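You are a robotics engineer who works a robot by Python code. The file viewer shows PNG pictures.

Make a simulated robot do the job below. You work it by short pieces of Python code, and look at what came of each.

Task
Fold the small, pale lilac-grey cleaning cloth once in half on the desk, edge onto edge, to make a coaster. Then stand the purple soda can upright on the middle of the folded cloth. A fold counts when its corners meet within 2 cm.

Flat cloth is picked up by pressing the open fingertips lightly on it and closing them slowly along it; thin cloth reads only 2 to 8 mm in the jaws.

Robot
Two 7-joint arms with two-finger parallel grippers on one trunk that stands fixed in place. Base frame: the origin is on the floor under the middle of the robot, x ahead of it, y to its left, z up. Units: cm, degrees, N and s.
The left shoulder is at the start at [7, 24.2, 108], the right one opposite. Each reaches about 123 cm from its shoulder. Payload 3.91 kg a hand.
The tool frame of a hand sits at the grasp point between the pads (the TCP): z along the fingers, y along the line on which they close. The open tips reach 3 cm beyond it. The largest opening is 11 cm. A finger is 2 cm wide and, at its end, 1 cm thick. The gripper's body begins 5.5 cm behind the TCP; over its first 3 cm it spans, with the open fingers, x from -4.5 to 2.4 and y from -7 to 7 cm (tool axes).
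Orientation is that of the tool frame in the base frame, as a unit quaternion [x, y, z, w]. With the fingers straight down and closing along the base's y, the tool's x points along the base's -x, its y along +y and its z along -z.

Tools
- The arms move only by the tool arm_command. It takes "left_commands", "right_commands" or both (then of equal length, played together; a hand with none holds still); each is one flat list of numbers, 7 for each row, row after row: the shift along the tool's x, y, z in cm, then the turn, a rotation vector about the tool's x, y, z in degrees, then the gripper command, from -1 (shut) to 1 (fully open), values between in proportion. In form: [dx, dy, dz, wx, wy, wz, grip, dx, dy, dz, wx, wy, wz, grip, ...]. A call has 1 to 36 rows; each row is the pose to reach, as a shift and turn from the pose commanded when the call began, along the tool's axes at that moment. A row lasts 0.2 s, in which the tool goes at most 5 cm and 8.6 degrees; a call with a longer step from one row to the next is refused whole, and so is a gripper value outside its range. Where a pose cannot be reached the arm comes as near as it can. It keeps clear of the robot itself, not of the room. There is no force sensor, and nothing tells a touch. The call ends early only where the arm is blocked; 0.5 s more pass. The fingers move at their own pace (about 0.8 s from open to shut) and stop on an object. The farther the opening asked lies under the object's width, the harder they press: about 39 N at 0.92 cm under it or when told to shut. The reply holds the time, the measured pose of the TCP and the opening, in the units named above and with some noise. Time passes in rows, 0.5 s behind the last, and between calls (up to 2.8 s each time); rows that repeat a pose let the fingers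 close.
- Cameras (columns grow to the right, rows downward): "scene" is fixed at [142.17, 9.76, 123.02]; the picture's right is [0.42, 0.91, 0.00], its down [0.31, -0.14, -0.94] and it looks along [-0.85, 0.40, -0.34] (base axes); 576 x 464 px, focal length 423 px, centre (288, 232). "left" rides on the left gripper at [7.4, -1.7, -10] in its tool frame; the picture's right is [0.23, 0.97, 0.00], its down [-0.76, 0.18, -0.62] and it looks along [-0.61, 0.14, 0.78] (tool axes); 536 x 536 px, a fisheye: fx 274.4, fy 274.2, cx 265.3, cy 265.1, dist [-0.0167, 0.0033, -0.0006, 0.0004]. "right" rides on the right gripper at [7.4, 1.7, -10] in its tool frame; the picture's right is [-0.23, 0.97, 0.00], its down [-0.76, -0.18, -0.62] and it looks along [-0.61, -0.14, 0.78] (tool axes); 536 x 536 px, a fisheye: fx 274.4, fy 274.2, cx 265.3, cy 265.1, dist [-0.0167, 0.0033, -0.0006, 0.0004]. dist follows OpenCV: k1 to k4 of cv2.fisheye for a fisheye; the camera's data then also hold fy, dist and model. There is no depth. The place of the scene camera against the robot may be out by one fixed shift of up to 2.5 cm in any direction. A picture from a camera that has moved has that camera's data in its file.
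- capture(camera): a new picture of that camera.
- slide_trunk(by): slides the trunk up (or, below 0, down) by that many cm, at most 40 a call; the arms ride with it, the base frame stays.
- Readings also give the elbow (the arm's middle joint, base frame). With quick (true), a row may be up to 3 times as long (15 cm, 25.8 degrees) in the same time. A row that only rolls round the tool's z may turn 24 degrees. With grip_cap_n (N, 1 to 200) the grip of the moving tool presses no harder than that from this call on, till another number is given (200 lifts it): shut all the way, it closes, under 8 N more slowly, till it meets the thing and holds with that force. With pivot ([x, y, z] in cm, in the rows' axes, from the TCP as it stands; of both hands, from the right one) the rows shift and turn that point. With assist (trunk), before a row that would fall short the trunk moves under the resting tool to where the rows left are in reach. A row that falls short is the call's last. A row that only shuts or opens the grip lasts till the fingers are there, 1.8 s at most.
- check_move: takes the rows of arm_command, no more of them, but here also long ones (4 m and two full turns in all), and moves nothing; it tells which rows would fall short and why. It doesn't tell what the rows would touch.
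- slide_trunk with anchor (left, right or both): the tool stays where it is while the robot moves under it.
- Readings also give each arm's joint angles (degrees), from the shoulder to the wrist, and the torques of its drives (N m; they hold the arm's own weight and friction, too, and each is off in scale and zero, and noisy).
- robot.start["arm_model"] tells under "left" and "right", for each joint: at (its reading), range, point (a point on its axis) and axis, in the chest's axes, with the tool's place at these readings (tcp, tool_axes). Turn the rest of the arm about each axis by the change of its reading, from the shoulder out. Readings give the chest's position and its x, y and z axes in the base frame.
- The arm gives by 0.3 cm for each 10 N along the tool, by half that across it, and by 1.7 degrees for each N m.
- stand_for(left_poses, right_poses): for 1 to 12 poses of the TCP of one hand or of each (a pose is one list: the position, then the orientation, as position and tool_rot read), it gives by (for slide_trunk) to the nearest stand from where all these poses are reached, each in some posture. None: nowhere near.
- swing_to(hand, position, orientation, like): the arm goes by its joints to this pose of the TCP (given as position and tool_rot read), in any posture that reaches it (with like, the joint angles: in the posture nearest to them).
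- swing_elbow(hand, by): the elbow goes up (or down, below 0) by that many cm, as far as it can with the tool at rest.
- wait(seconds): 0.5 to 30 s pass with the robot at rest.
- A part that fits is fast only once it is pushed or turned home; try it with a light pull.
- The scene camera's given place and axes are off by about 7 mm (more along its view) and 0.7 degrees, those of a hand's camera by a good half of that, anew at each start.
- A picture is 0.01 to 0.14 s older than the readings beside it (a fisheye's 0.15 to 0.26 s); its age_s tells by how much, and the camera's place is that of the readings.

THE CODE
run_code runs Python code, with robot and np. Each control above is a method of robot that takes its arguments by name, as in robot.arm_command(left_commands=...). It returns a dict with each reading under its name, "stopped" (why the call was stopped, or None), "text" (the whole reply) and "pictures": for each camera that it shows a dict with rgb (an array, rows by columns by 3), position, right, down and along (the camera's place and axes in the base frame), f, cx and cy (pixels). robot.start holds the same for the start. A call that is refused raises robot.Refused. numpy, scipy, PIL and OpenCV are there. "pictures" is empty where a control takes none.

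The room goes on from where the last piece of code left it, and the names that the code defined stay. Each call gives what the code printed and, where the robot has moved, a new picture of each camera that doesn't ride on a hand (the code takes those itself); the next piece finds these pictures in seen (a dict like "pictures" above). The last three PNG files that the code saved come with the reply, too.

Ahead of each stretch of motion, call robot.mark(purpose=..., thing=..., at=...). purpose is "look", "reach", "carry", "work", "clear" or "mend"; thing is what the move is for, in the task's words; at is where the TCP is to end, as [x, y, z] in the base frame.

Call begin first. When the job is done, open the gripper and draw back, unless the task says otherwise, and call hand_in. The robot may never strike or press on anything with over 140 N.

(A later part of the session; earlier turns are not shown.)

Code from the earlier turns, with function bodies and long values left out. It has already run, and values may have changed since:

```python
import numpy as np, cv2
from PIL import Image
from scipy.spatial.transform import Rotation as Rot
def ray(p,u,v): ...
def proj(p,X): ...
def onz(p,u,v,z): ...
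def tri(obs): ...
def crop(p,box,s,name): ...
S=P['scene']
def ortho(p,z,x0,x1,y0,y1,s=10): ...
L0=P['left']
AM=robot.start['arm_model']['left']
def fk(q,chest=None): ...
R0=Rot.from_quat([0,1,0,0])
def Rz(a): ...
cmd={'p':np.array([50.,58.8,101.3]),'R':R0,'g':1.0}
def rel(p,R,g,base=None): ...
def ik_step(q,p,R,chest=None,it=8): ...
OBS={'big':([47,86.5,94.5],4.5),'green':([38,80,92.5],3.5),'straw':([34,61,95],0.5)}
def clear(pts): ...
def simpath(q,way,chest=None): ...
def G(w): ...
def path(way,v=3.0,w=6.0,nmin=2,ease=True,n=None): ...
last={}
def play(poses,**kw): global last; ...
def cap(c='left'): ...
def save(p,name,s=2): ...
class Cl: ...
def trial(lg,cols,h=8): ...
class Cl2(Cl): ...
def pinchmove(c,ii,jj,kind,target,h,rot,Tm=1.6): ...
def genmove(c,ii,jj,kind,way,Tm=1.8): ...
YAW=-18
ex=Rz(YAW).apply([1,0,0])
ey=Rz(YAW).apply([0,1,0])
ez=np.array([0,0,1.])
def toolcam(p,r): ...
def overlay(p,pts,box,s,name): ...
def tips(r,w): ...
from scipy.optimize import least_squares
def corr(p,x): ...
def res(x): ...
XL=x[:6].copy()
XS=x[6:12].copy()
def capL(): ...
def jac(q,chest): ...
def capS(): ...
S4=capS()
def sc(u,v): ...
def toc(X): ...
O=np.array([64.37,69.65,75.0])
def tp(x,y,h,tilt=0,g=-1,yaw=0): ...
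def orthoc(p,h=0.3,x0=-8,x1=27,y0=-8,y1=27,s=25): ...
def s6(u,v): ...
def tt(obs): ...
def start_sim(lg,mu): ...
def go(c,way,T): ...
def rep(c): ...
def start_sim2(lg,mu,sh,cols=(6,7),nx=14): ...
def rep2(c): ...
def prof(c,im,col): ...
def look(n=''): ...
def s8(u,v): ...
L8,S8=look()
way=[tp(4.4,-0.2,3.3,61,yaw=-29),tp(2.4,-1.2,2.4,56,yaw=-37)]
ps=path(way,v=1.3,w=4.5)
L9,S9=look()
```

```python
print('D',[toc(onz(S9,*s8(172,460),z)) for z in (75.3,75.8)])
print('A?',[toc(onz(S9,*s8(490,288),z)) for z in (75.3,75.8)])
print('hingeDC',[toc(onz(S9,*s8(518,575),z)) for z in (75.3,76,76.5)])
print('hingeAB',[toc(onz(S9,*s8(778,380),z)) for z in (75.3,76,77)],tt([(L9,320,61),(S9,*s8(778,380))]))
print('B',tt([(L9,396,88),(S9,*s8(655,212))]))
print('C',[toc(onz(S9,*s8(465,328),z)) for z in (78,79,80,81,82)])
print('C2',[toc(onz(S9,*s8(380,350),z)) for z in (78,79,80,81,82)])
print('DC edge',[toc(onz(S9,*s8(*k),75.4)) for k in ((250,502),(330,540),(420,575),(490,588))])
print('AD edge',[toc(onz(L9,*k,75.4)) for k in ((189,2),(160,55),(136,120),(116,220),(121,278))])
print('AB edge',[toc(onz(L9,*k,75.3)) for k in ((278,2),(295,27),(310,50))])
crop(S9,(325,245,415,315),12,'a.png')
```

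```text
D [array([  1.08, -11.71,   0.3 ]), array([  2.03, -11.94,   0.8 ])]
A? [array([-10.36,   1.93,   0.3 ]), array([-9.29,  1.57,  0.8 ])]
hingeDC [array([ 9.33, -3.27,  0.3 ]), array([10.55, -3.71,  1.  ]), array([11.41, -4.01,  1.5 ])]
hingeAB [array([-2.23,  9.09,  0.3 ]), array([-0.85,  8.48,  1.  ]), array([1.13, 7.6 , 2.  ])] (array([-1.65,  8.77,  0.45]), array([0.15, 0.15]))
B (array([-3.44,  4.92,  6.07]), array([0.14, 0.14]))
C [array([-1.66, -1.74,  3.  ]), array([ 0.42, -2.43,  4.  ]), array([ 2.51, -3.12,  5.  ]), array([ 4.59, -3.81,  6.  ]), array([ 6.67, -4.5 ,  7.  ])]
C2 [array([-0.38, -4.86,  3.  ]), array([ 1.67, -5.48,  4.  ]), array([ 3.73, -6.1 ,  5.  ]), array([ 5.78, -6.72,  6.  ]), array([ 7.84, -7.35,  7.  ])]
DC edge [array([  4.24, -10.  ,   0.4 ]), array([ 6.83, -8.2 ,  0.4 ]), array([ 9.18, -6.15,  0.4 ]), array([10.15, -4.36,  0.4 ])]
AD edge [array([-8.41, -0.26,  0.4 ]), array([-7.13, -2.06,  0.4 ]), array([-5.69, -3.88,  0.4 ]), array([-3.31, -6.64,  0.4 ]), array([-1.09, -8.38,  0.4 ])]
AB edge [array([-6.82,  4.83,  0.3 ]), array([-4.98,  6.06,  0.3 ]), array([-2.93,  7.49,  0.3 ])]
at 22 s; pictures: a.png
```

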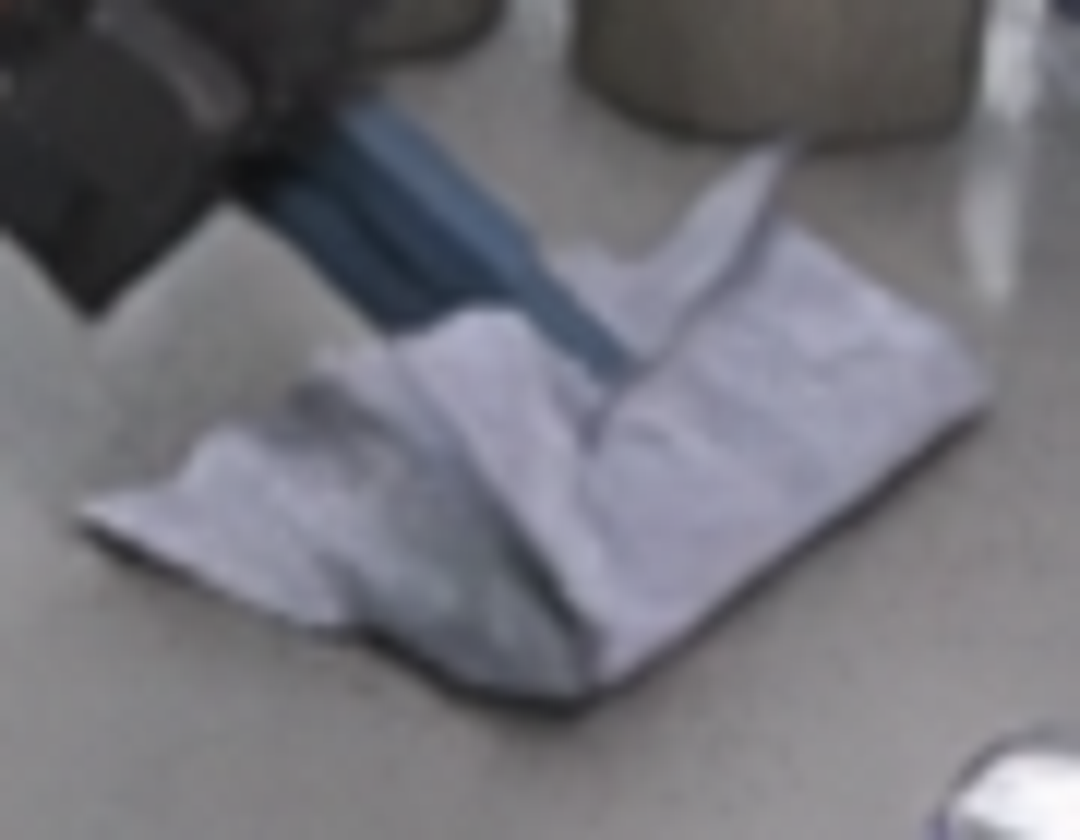

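```python
crop(L0,(260,0,400,70),7,'a.png'); crop(S4,(260,165,345,275),8,'b.png')
Sc=corr(S,XS);L0c=corr(L0,XL)
print(tri([(Sc,292,181),(L0c,318,23)]),tri([(Sc,292,181),(L0c,335,2)]))
print('cup rim',tri([(Sc,292,213),(L0c,333,8)]))
def tp2(x,y,h,tilt=0,g=-1,yaw=0,roll=0):
    R=Rz(yaw)*Rz(YAW)*Rot.from_euler('y',roll,degrees=True)*R0*Rot.from_euler('x',-tilt,degrees=True)
    return (O+x*ex+y*ey+h*ez-R.apply([0,0,3]),R,g)
def lowest(pose):
    p,R,g=pose
    pts=np.array([[x,y,z] for x in (-4.5,2.4) for y in (-7,7) for z in (-5.5,-8.5)])
    return (p+R.apply(pts))[:,2].min()-75
w=tp2(-1.15,-2.0,1.6,48,yaw=-45,roll=8)
print(w[1].apply([-1,0,0]),lowest(w))
simpath(last['left_joint angles'],[(w[0].round(1).tolist(),w[1])])
```

```text
(array([39.49206964, 58.29272715, 97.40788639]), [0.39622501158355994, 0.39622501158357176]) (array([37.91250649, 58.92138029, 97.01651588]), [0.2931844276213027, 0.29318442762134894])
cup rim (array([34.59605433, 60.48555959, 86.53219313]), [0.2604959315955838, 0.26049593159558787])
[ 0.4495723  -0.88233531 -0.1391731 ] 1.454591630840497
[60.8, 66.8, 78.6] [-31. 132. -22. 122.   9. -41.  46.] elbow [ 28.  65. 136.] {'big': 22.5, 'green': 19.0, 'straw': 11.7}
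at 22 s; pictures: a.png, b.png
```

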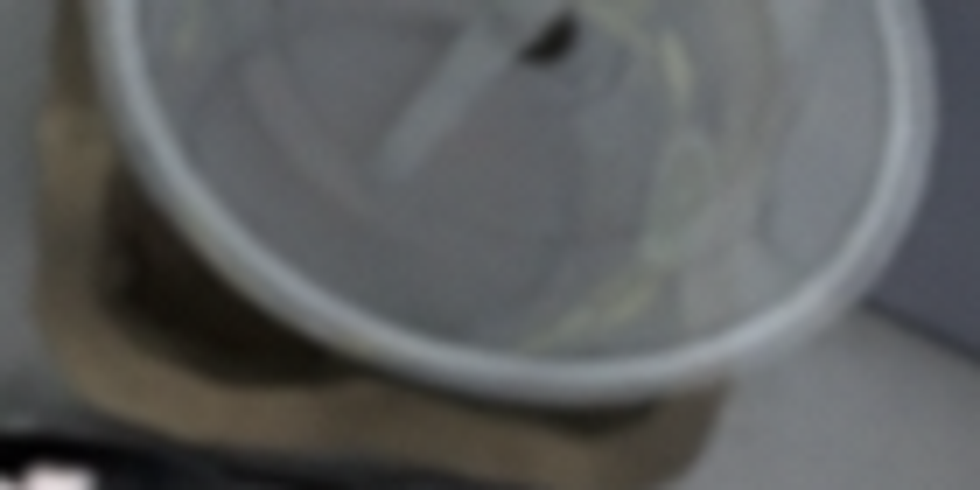

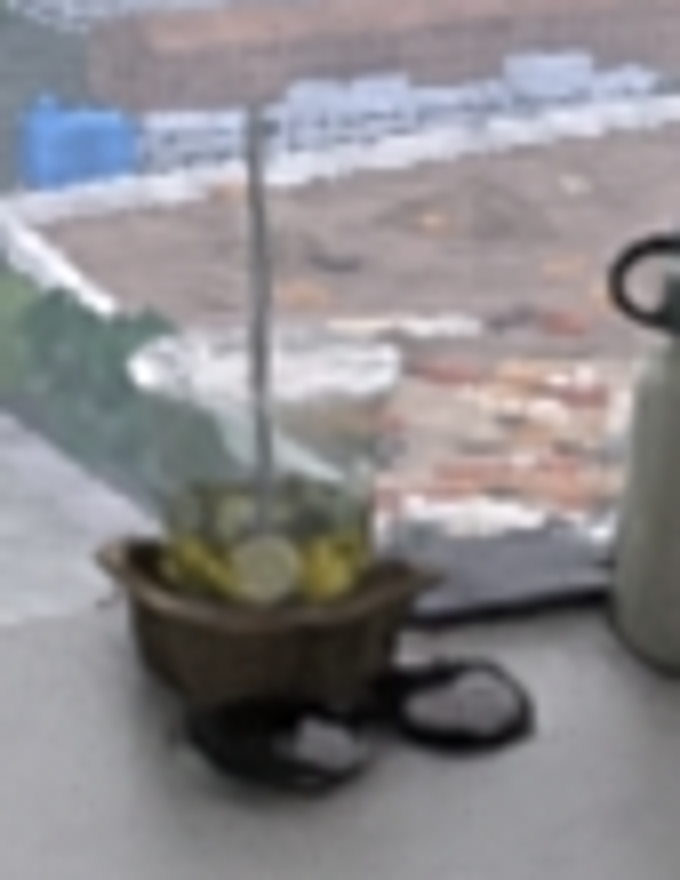

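```python
OBS['straw']=([34,61,97.5],0.5);OBS['cup']=([34.5,60.7,87],5.2)
ps=path([tp2(0.7,-1.6,1.9,51,yaw=-41,roll=6),tp2(-1.1,-2.1,1.6,48,yaw=-44,roll=8)],v=1.2,w=4.5)
print(len(ps),[round(lowest(p),1) for p in ps],robot.check_move(left_commands=[float(x) for p in ps for x in rel(*p)])['text'])
r=play(ps)
print(clear(fk(r['left_joint angles'],r['chest position'])[2]))
L10,S10=look()
Image.fromarray(orthoc(L10,0.3,-18,17,-18,17)).save('c.png')
```

```text
5 [np.float64(1.3), np.float64(1.3), np.float64(1.4), np.float64(1.4), np.float64(1.5)] every row is in reach
stopped None t 23.3 pos [60.63, 66.62, 78.99] err [-0.21 -0.08  0.4 ] rot err [0.2 0.1 0.3] w 0.21
 elbow [27.69, 64.82, 137.29] q [-29.5, 133.0, -22.6, 123.9, 10.6, -42.5, 46.5] tau [23.2, 30.8, 8.75, -2.86, -0.05, -0.53, 0.15] chest [0.9, 0.34, 107.84]
{'big': 23.5, 'green': 19.8, 'straw': 10.5, 'cup': 10.3}
at 24 s; pictures: scene, a.png, b.png, c.png
```

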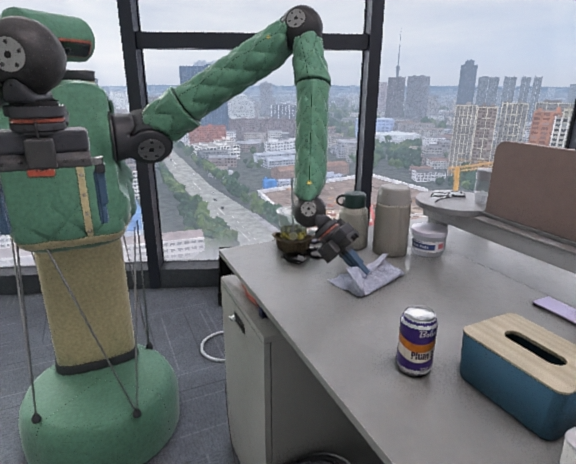

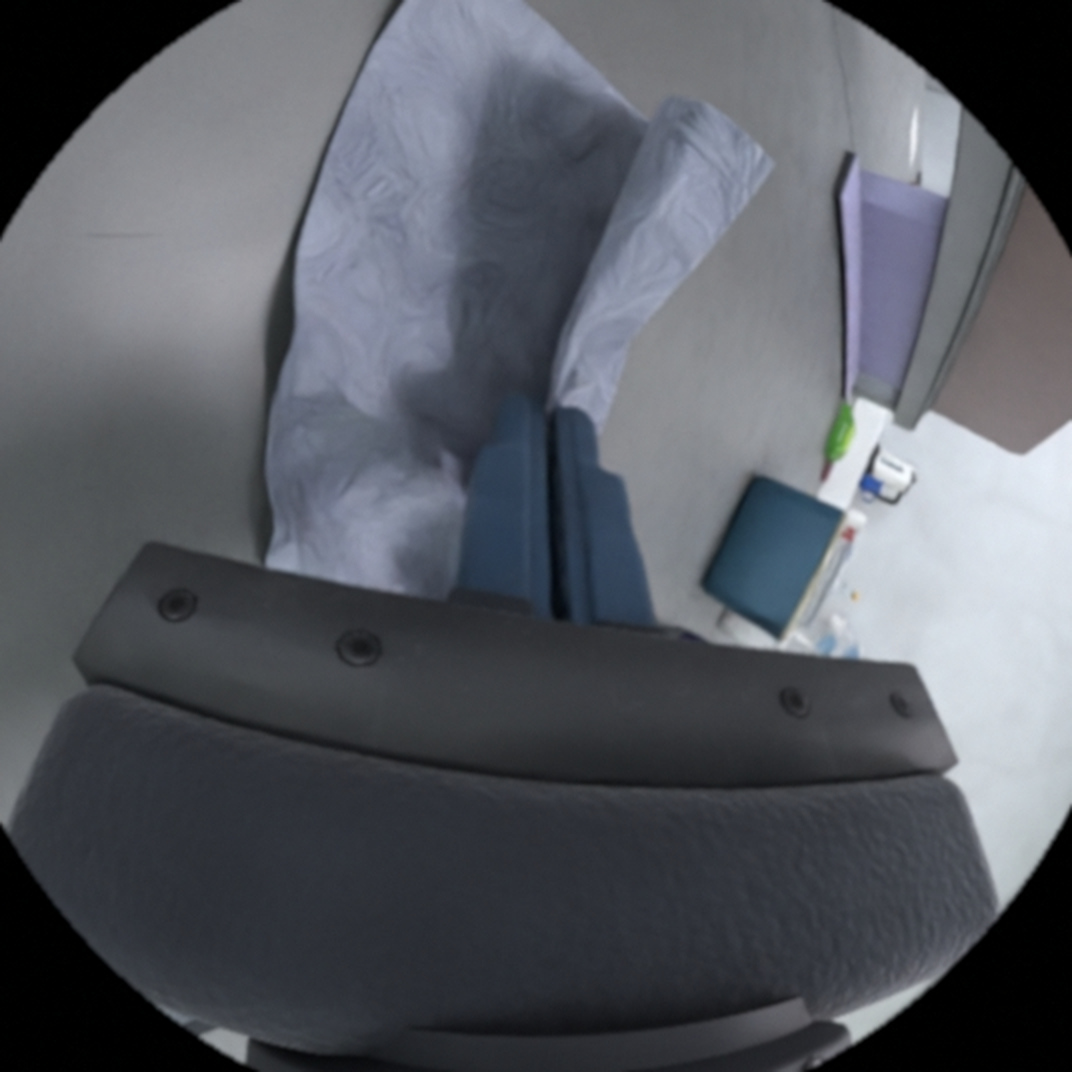

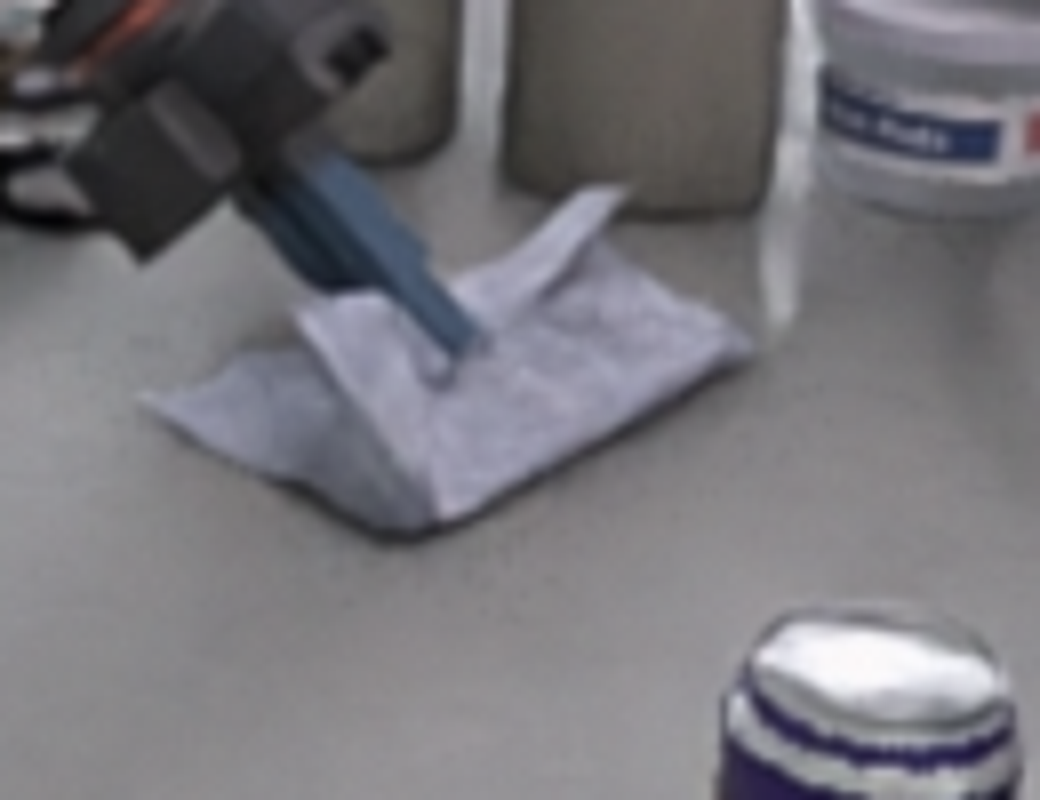

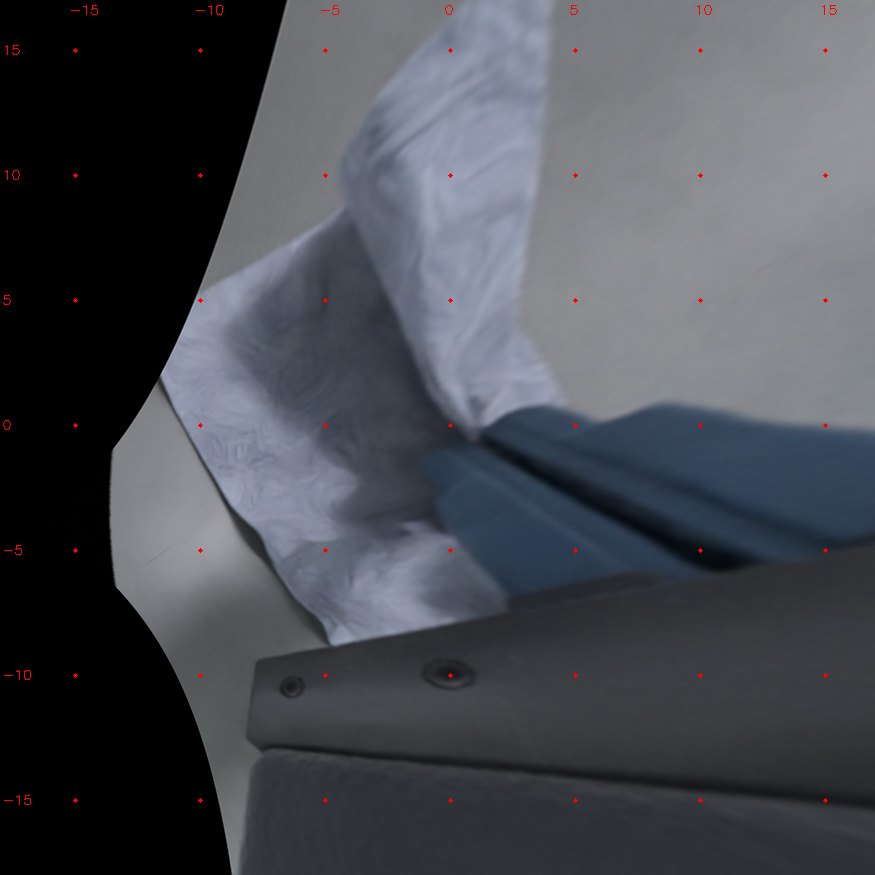

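```python
print('D',[toc(onz(S10,*s8(138,395),z)) for z in (75.3,75.8,76.3)])
print('hingeDC',[toc(onz(S10,*s8(440,520),z)) for z in (75.3,76,76.5)])
print('hingeAB',[toc(onz(S10,*s8(752,345),z)) for z in (75.3,76,77)],tt([(L10,324,61),(S10,*s8(752,345))]))
print('B',tt([(L10,387.5,81),(S10,*s8(628,188))]))
print('C',[toc(onz(S10,*s8(295,315),z)) for z in (78,79,80,81,82)])
print('DC edge',[toc(onz(S10,*s8(*k),75.3)) for k in ((220,455),(290,482),(370,532),(410,538))])
print('fold',[toc(onz(S10,*s8(*k),75.0)) for k in ((450,532),(520,495),(600,445),(680,395),(740,365))])
print('AD edge',[toc(onz(L10,*k,75.3)) for k in ((202,2),(172,52),(150,120),(133,230),(133,280))])
print('AB edge',[toc(onz(L10,*k,75.3)) for k in ((264,2),(290,27),(315,52))])
crop(S10,(322,245,412,305),12,'a.png')
```

```text
D [array([ -3.52, -11.85,   0.3 ]), array([ -2.52, -12.07,   0.8 ]), array([ -1.52, -12.29,   1.3 ])]
hingeDC [array([ 5.82, -4.57,  0.3 ]), array([ 7.09, -4.98,  1.  ]), array([ 7.99, -5.28,  1.5 ])]
hingeAB [array([-4.89,  9.24,  0.3 ]), array([-3.47,  8.62,  1.  ]), array([-1.44,  7.74,  2.  ])] (array([-4.21,  8.83,  0.47]), array([0.2, 0.2]))
B (array([-5.68,  4.82,  5.96]), array([0.12, 0.12]))
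C [array([-3.24, -6.87,  3.  ]), array([-1.12, -7.45,  4.  ]), array([ 1.  , -8.02,  5.  ]), array([ 3.11, -8.6 ,  6.  ]), array([ 5.23, -9.18,  7.  ])]
DC edge [array([  0.91, -10.16,   0.3 ]), array([ 2.92, -8.43,  0.3 ]), array([ 6.31, -6.85,  0.3 ]), array([ 6.8 , -5.77,  0.3 ])]
fold [array([ 6.04, -4.31,  0.  ]), array([ 3.99, -1.51,  0.  ]), array([1.03, 2.02, 0.  ]), array([-2.12,  5.77,  0.  ]), array([-4.06,  8.53,  0.  ])]
AD edge [array([-11.51,   1.94,   0.3 ]), array([-10.39,  -0.56,   0.3 ]), array([-8.86, -3.02,  0.3 ]), array([-6.29, -6.75,  0.3 ]), array([-4.79, -8.67,  0.3 ])]
AB edge [array([-9.94,  5.37,  0.3 ]), array([-7.8 ,  6.53,  0.3 ]), array([-5.25,  8.03,  0.3 ])]
at 24 s; pictures: a.png
```

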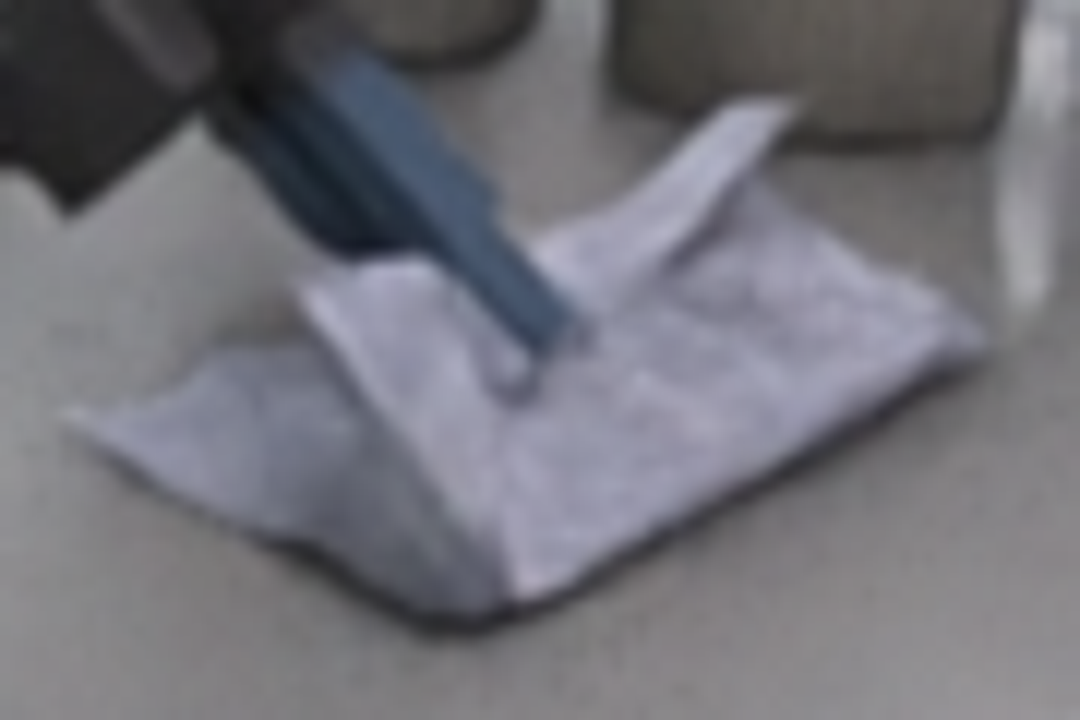

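```python
AMS=robot.start['arm_model']
def use(side):
    global AM; AM=AMS[side]
def Rright(head,tilt):
    # fingers point along heading (deg, base), leaned by tilt from straight down, camera on top
    h=np.radians(head);t=np.radians(tilt);f=np.array([np.cos(h),np.sin(h),0])
    z=f*np.sin(t)-ez*np.cos(t);x=f*np.cos(t)+ez*np.sin(t)
    return Rot.from_matrix(np.array([x,np.cross(z,x),z]).T)
def pinpose(P_,head,tilt,back=0):
    R=Rright(head,tilt);return (np.array(P_,float)-R.apply([-0.95,0,3+back]),R,-1)
cmdR={'p':np.array(last['right_position'],float),'R':Rot.from_quat(last['right_tool_rot']),'g':1.0}
print(cmdR['p'],last['right_joint angles'],last['right_elbow'])
PIN=np.array([60.7,61.2,75.2])
use('right')
for head,tilt in ((90,45),(80,45),(90,55),(100,55)):
    w=[(np.array([70,32,97.]),Rright(head+40,tilt*.5),0),pinpose(PIN+[0,0,2],head,tilt,6),pinpose(PIN,head,tilt)]
    print(head,tilt,robot.check_move(right_commands=[float(x) for p in w for x in rel(*p,base=cmdR)])['text'])
    simpath(last['right_joint angles'],[(p.round(1).tolist(),R) for p,R,g in w])
use('left')
```

```text
[ 78.98   3.09 106.99] [85.4, 18.7, -62.8, 91.0, 85.3, -115.6, 70.1] [59.22, -38.28, 105.58]
90 45 every row is in reach
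[70.0, 32.0, 97.0] [  75.   -4.  -62.   79.   87. -100.  130.] elbow [ 59. -17.  95.] {'big': 64.8, 'green': 65.3, 'straw': 55.6, 'cup': 55.0}
[60.7, 55.5, 84.2] [ 59. -17. -68.  77.  58. -65. 171.] elbow [51. -5. 83.] {'big': 42.1, 'green': 41.0, 'straw': 32.2, 'cup': 29.0}
[60.7, 59.8, 78.0] [ 56. -21. -71.  68.  57. -60. 167.] elbow [48. -1. 82.] {'big': 37.9, 'green': 37.1, 'straw': 29.9, 'cup': 25.1}
80 45 right hand would fall short: row 2, 3 (row 2: the arm would meet the robot's body; short by 3.6 cm and 6.0 degrees; another posture of the arm reaches the last pose; with assist the robot looks for a place from which the rows are in reach)
[70.0, 32.0, 97.0] [ 74.  -3. -62.  82.  84. -98. 141.] elbow [ 59. -18.  95.] {'big': 65.1, 'green': 65.3, 'straw': 55.3, 'cup': 54.7}
[59.7, 55.6, 84.2] [ 58. -17. -70.  81.  48. -66. 186.] elbow [51. -5. 82.] {'big': 41.0, 'green': 39.2, 'straw': 29.4, 'cup': 26.3}
[60.4, 59.8, 78.0] [ 56. -21. -72.  71.  47. -60. 182.] elbow [48. -1. 81.] {'big': 36.9, 'green': 35.5, 'straw': 27.6, 'cup': 22.7}
90 55 every row is in reach
[70.0, 32.0, 97.0] [ 73.  -3. -61.  79.  89. -98. 130.] elbow [ 59. -18.  94.] {'big': 66.0, 'green': 66.5, 'straw': 56.8, 'cup': 56.0}
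[60.7, 54.4, 83.1] [ 53. -15. -66.  81.  57. -57. 168.] elbow [49. -7. 78.] {'big': 45.1, 'green': 43.5, 'straw': 34.2, 'cup': 29.8}
[60.7, 59.3, 77.7] [ 51. -19. -68.  72.  56. -52. 163.] elbow [47. -3. 78.] {'big': 40.4, 'green': 39.3, 'straw': 31.3, 'cup': 26.1}
100 55 every row is in reach
[70.0, 32.0, 97.0] [  74.   -5.  -61.   76.   92. -102.  120.] elbow [ 59. -17.  95.] {'big': 65.5, 'green': 66.2, 'straw': 56.9, 'cup': 56.1}
[61.9, 54.5, 83.1] [ 54. -16. -64.  76.  69. -60. 152.] elbow [49. -6. 79.] {'big': 46.0, 'green': 45.3, 'straw': 37.1, 'cup': 32.6}
[61.0, 59.3, 77.7] [ 52. -20. -66.  67.  68. -56. 148.] elbow [47. -2. 79.] {'big': 41.2, 'green': 40.8, 'straw': 33.7, 'cup': 28.5}
at 24 s; pictures: scene
```

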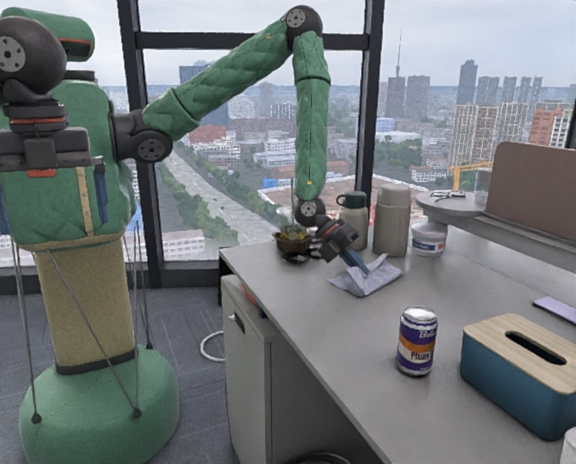

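```python
cmdL=cmd
def pathR(way,**kw):
    global cmd
    cmd=cmdR
    try: return path(way,**kw)
    finally: cmd=cmdL
def playR(poses,**kw):
    global last
    rows=[float(x) for p in poses for x in rel(*p,base=cmdR)]
    r=robot.arm_command(right_commands=rows,**kw);last=r
    p,R,g=poses[-1];cmdR.update(p=np.array(p,float),R=R,g=g)
    Rm=Rot.from_quat(r['right_tool_rot'])
    print('stopped',r['stopped'],'t',r['time'],'pos',r['right_position'],'err',(np.array(r['right_position'])-p).round(2),'rot err',np.degrees((Rm*R.inv()).as_rotvec()).round(1),'w',r['right_grip_width'])
    print(' elbow',r['right_elbow'],'q',r['right_joint angles'],'tau',r['right_joint torques'],'chest',r['chest position'],'left',r['left_position'],r['left_grip_width'])
    if r['stopped']: print(r['text'])
    return r
HEAD,TILT=100,48
ps=pathR([(np.array([70,32,97.]),Rright(HEAD+30,TILT*.65),-0.6),pinpose(PIN+[0,0,1.8],HEAD,TILT,3.5)],v=3.7,w=6.5)
ck=robot.check_move(right_commands=[float(x) for p in ps for x in rel(*p,base=cmdR)])['text'];print(len(ps),ck)
if 'every row is in reach' in ck:
    robot.mark(purpose='reach',thing='cleaning cloth (hold its lower half down)',at=[float(k) for k in pinpose(PIN,HEAD,TILT)[0]])
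    r=playR(ps)
    R1=cap('right');save(R1,'a.png');S11=capS();crop(S11,(290,220,420,330),8,'b.png')
    Image.fromarray(orthoc(R1,0.4,-18,17,-22,13)).save('c.png')
```

```text
22 every row is in reach
stopped None t 29.2 pos [61.37, 57.06, 82.38] err [-0.06 -0.01  0.32] rot err [-0.1 -0.1  0.2] w 0.0
 elbow [56.29, -6.91, 93.5] q [73.2, -14.8, -84.8, 72.9, 85.4, -47.4, 160.7] tau [51.24, -8.21, 20.53, 7.42, 0.64, 0.62, 0.09] chest [0.91, 0.64, 108.11] left [60.64, 66.63, 78.96] 0.21
at 29 s; pictures: scene, a.png, b.png, c.png
```

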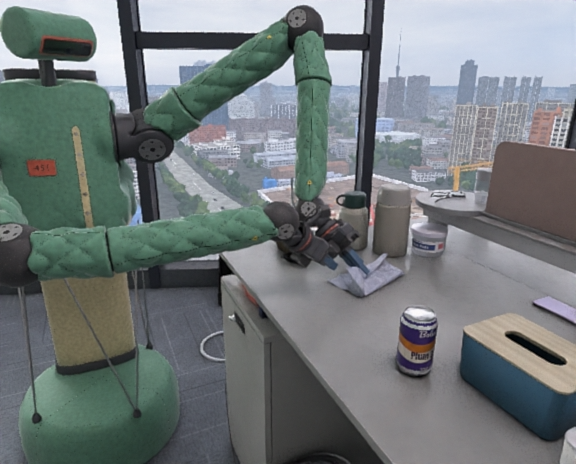

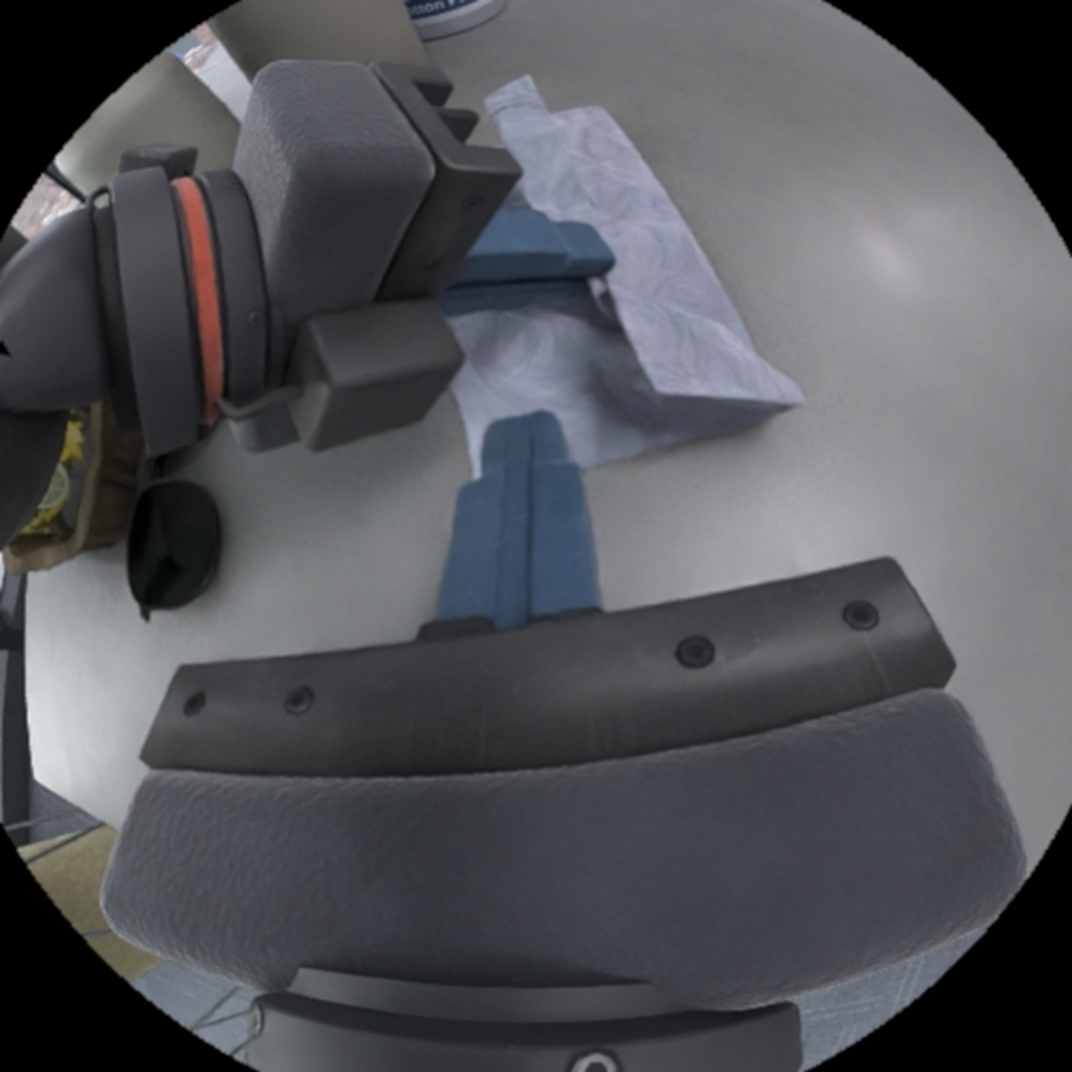

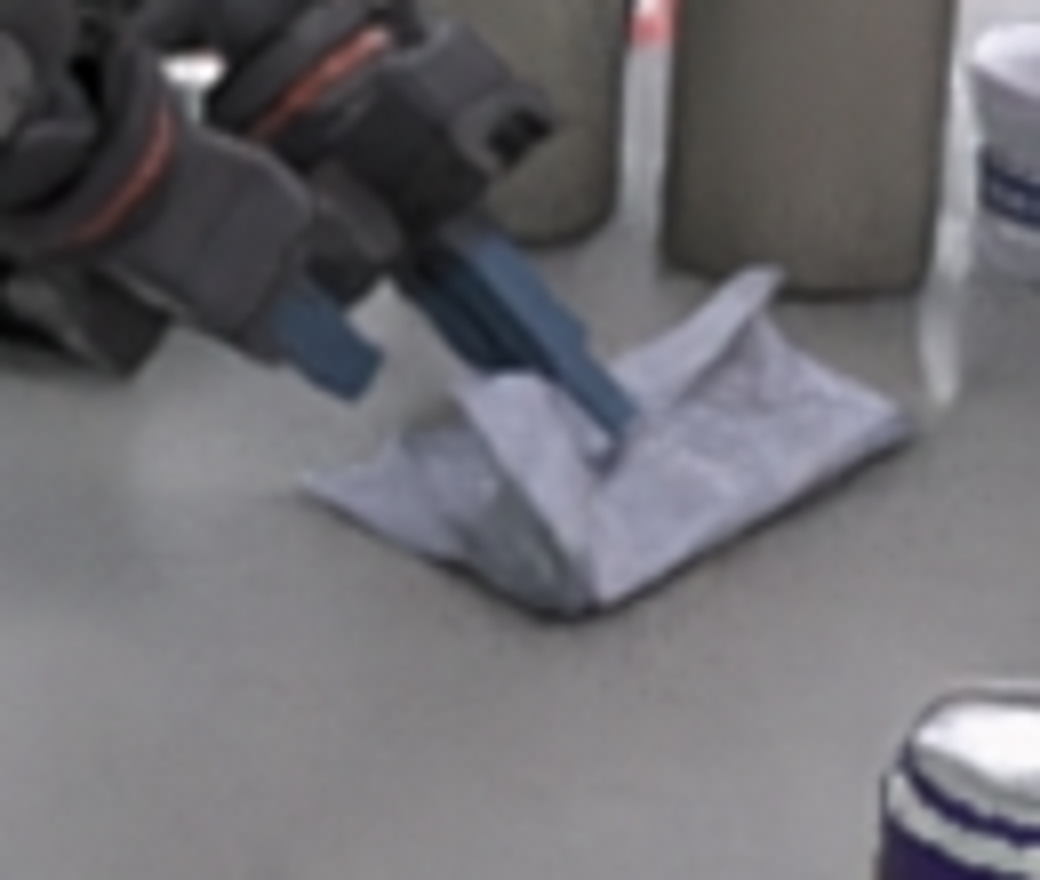

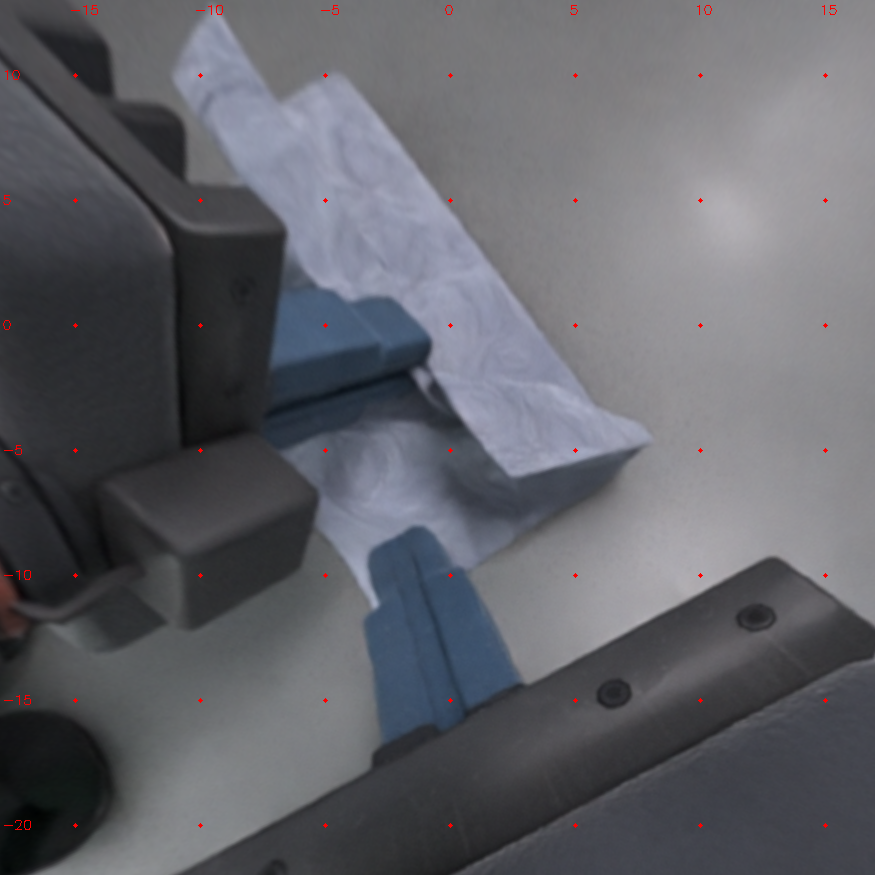

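```python
CBR=np.array([[-0.2268,0.9739,0.0],[-0.7626,-0.1780,-0.6220],[-0.6057,-0.1411,0.7830]]);u_,_,vt_=np.linalg.svd(CBR);CBR=u_@vt_
TcR=dict(R1,position=np.array([7.4,1.7,-10]),right=CBR[0],down=CBR[1],along=CBR[2])
tipR=[(11,1,-1,165.2,230.2),(11,-1,-1,178.7,255.2),(11,1,1,363.2,189.2),(11,-1,1,364.2,221.7)]
def toW(c): return O+c[0]*ex+c[1]*ey+c[2]*ez
def resR(x):
    r=list(x[:3]/0.4)+list(x[3:6]/0.4);t=corr(TcR,x)
    for w,sx,sy,u,v in tipR: r+=list(proj(t,[sx*0.94,sy*(w/2+0.13),3])[0]-[u,v])
    r+=list((proj(corr(R1,x),toW([-5.68,4.82,5.96]))[0]-[264,36.7])/3)
    return np.array(r)
XR=least_squares(resR,np.zeros(6)).x;print(XR.round(2),resR(XR)[6:].round(1))
def capR(): return corr(cap('right'),XR)
R1c=corr(R1,XR)
def s9(u,v): return (290+u/8-.5,220+v/8-.5)
print('C',tt([(R1c,328,196),(S11,*s9(452,378))]),'hingeDC',tt([(R1c,403,201),(S11,*s9(600,603))]))
print('DC',[toc(onz(R1c,*k,75.3)) for k in ((292,234),(320,227),(360,216))],'AD',[toc(onz(R1c,*k,75.5)) for k in ((236.5,238),(232,215),(226,192))])
PIN=toW([-1.0,-8.8,0])
ps=[pinpose(PIN+[0,0,h],HEAD,TILT,b) for h,b in ((1.7,2.6),(1.3,1.4),(0.9,0.5),(0.45,0.1),(0.05,0),(-0.25,0))]
r=playR(ps)
R2=capR();save(R2,'a.png');S12=capS();crop(S12,(290,220,420,330),8,'b.png')
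use('right');print('torque per N up',(-jac(r['right_joint angles'],r['chest position'])[2]).round(2));use('left')
```

```text
[ 0.12  0.14  0.01  0.02 -0.    0.26] [ 0.6  0.1 -0.7  0.3 -0.1  1.1  0.3 -1.4 -0.5 -0.1]
C (array([ 2.98, -8.73,  6.48]), array([0.05, 0.05])) hingeDC (array([ 8.  , -5.22,  1.43]), array([0.06, 0.06]))
DC [array([ 0.89, -9.84,  0.3 ]), array([ 2.67, -8.71,  0.3 ]), array([ 5.27, -6.95,  0.3 ])] AD [array([ -2.9 , -11.38,   0.5 ]), array([-3.91, -9.79,  0.5 ]), array([-5.11, -8.11,  0.5 ])]
stopped None t 30.7 pos [60.91, 60.02, 77.82] err [-0.07 -0.    0.36] rot err [ 0.1 -0.   0. ] w 0.0
 elbow [54.53, -3.93, 91.46] q [70.4, -18.1, -86.6, 67.3, 84.9, -45.2, 158.0] tau [48.09, -10.44, 19.15, 7.78, 0.36, 0.46, -0.2] chest [0.96, 0.71, 107.99] left [60.63, 66.64, 78.97] 0.21
torque per N up [-0.53  0.28 -0.58 -0.23 -0.04 -0.13  0.  ]
at 31 s; pictures: scene, a.png, b.png
```

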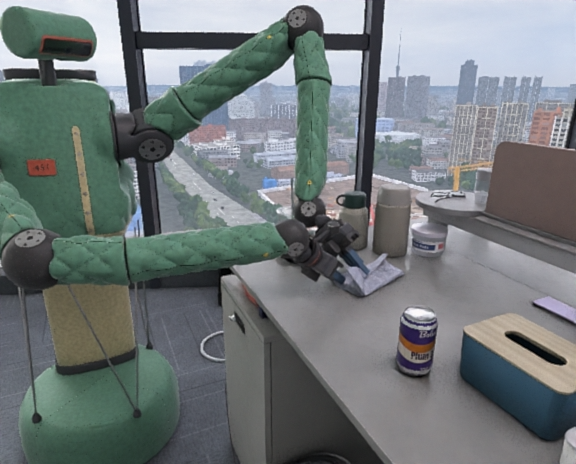

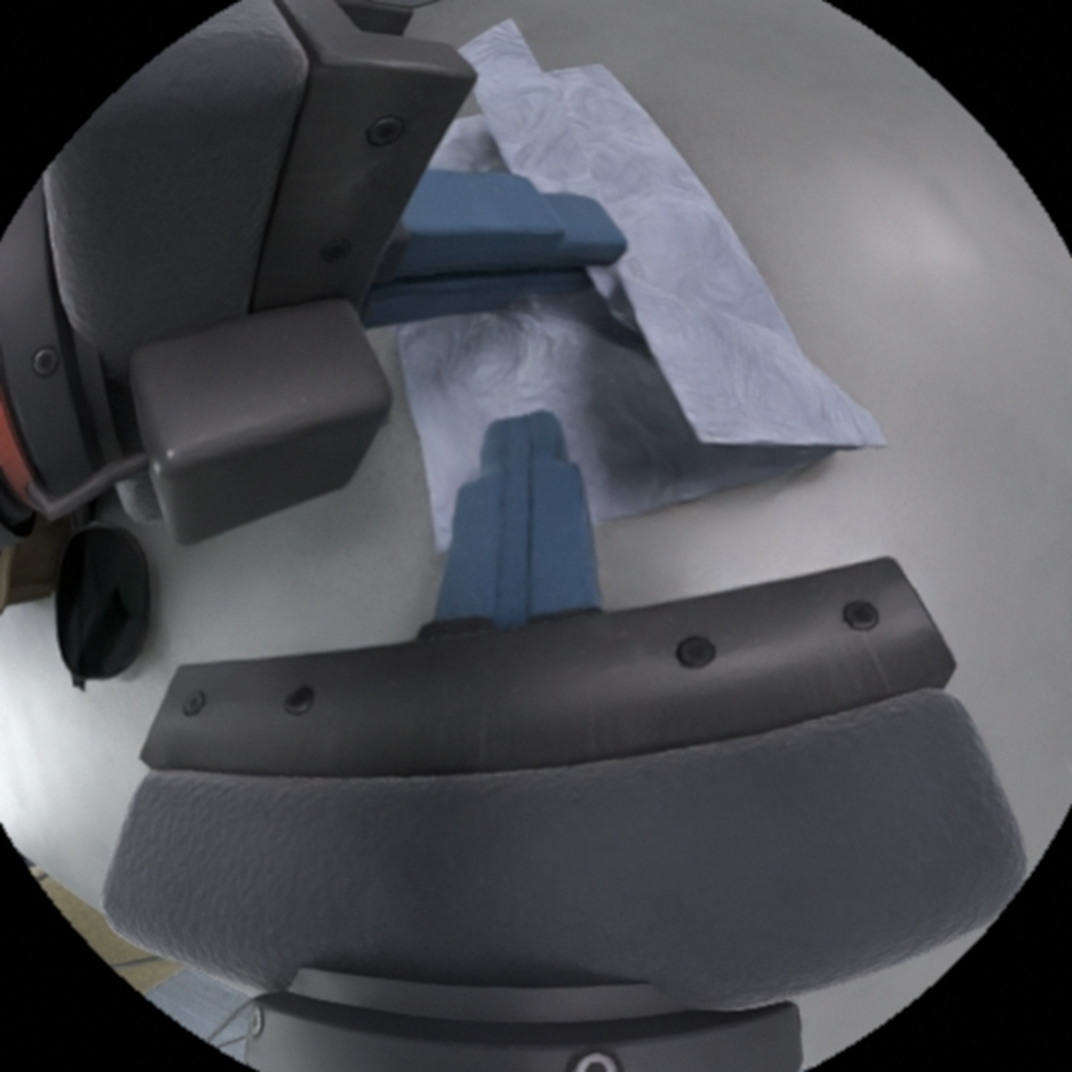

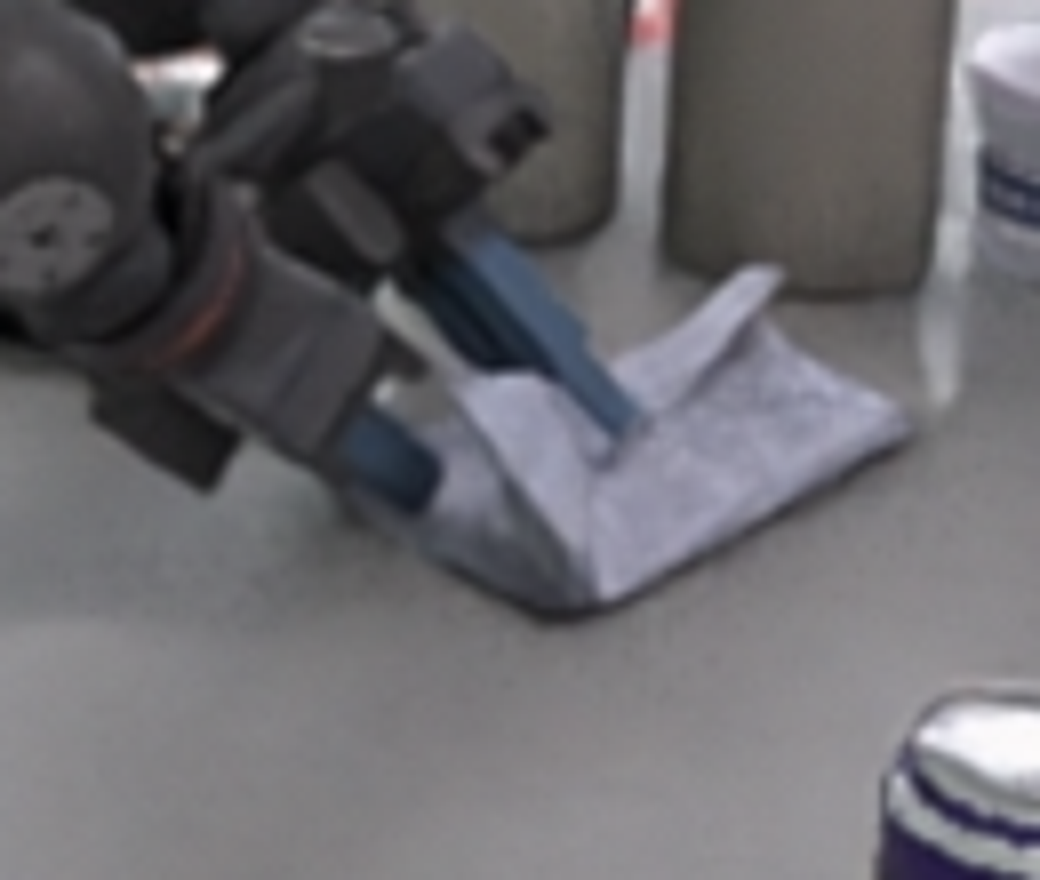

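```python
r=playR([pinpose(PIN+[0,0,-0.45],HEAD,TILT)])
PIN2=toW([3.4,-8.0,-0.45])
ps=pathR([pinpose(PIN2,HEAD+14,TILT)],v=0.9,w=4)
print(len(ps),robot.check_move(right_commands=[float(x) for p in ps for x in rel(*p,base=cmdR)])['text'])
```

```text
stopped None t 31.3 pos [60.9, 60.04, 77.79] err [-0.08  0.02  0.53] rot err [ 0.2  0.1 -0. ] w 0.0
 elbow [54.21, -3.99, 91.56] q [70.3, -18.1, -86.5, 67.2, 84.9, -45.1, 157.9] tau [43.7, -10.34, 14.87, 5.46, 0.31, -0.29, 0.07] chest [0.92, 0.66, 108.0] left [60.63, 66.61, 78.99] 0.21
7 every row is in reach
at 31 s; pictures: scene
```

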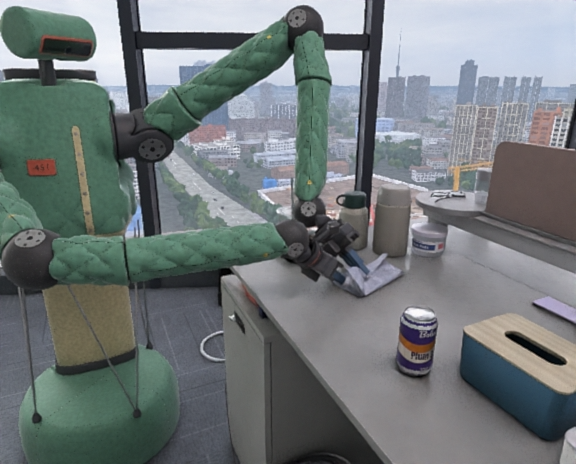

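```python
PIN2=toW([3.4,-8.0,-0.40])
ps=pathR([pinpose(PIN2,HEAD+14,TILT)],v=0.9,w=4)
robot.mark(purpose='work',thing='cleaning cloth',at=[float(k) for k in ps[-1][0]])
r=playR(ps)
R3=capR();save(R3,'a.png');S13=capS();crop(S13,(290,220,420,330),8,'b.png');L13=capL();save(L13,'c.png')
```

```text
stopped None t 33.2 pos [65.64, 59.58, 77.76] err [-0.14  0.05  0.45] rot err [0.1 0.1 0.3] w 0.0
 elbow [52.51, -0.6, 90.92] q [68.4, -22.0, -79.1, 53.2, 98.1, -57.9, 128.4] tau [47.31, -10.4, 14.45, 5.58, -0.16, -0.16, 0.13] chest [0.92, 0.71, 107.99] left [60.64, 66.65, 78.94] 0.21
at 33 s; pictures: scene, a.png, b.png, c.png
```

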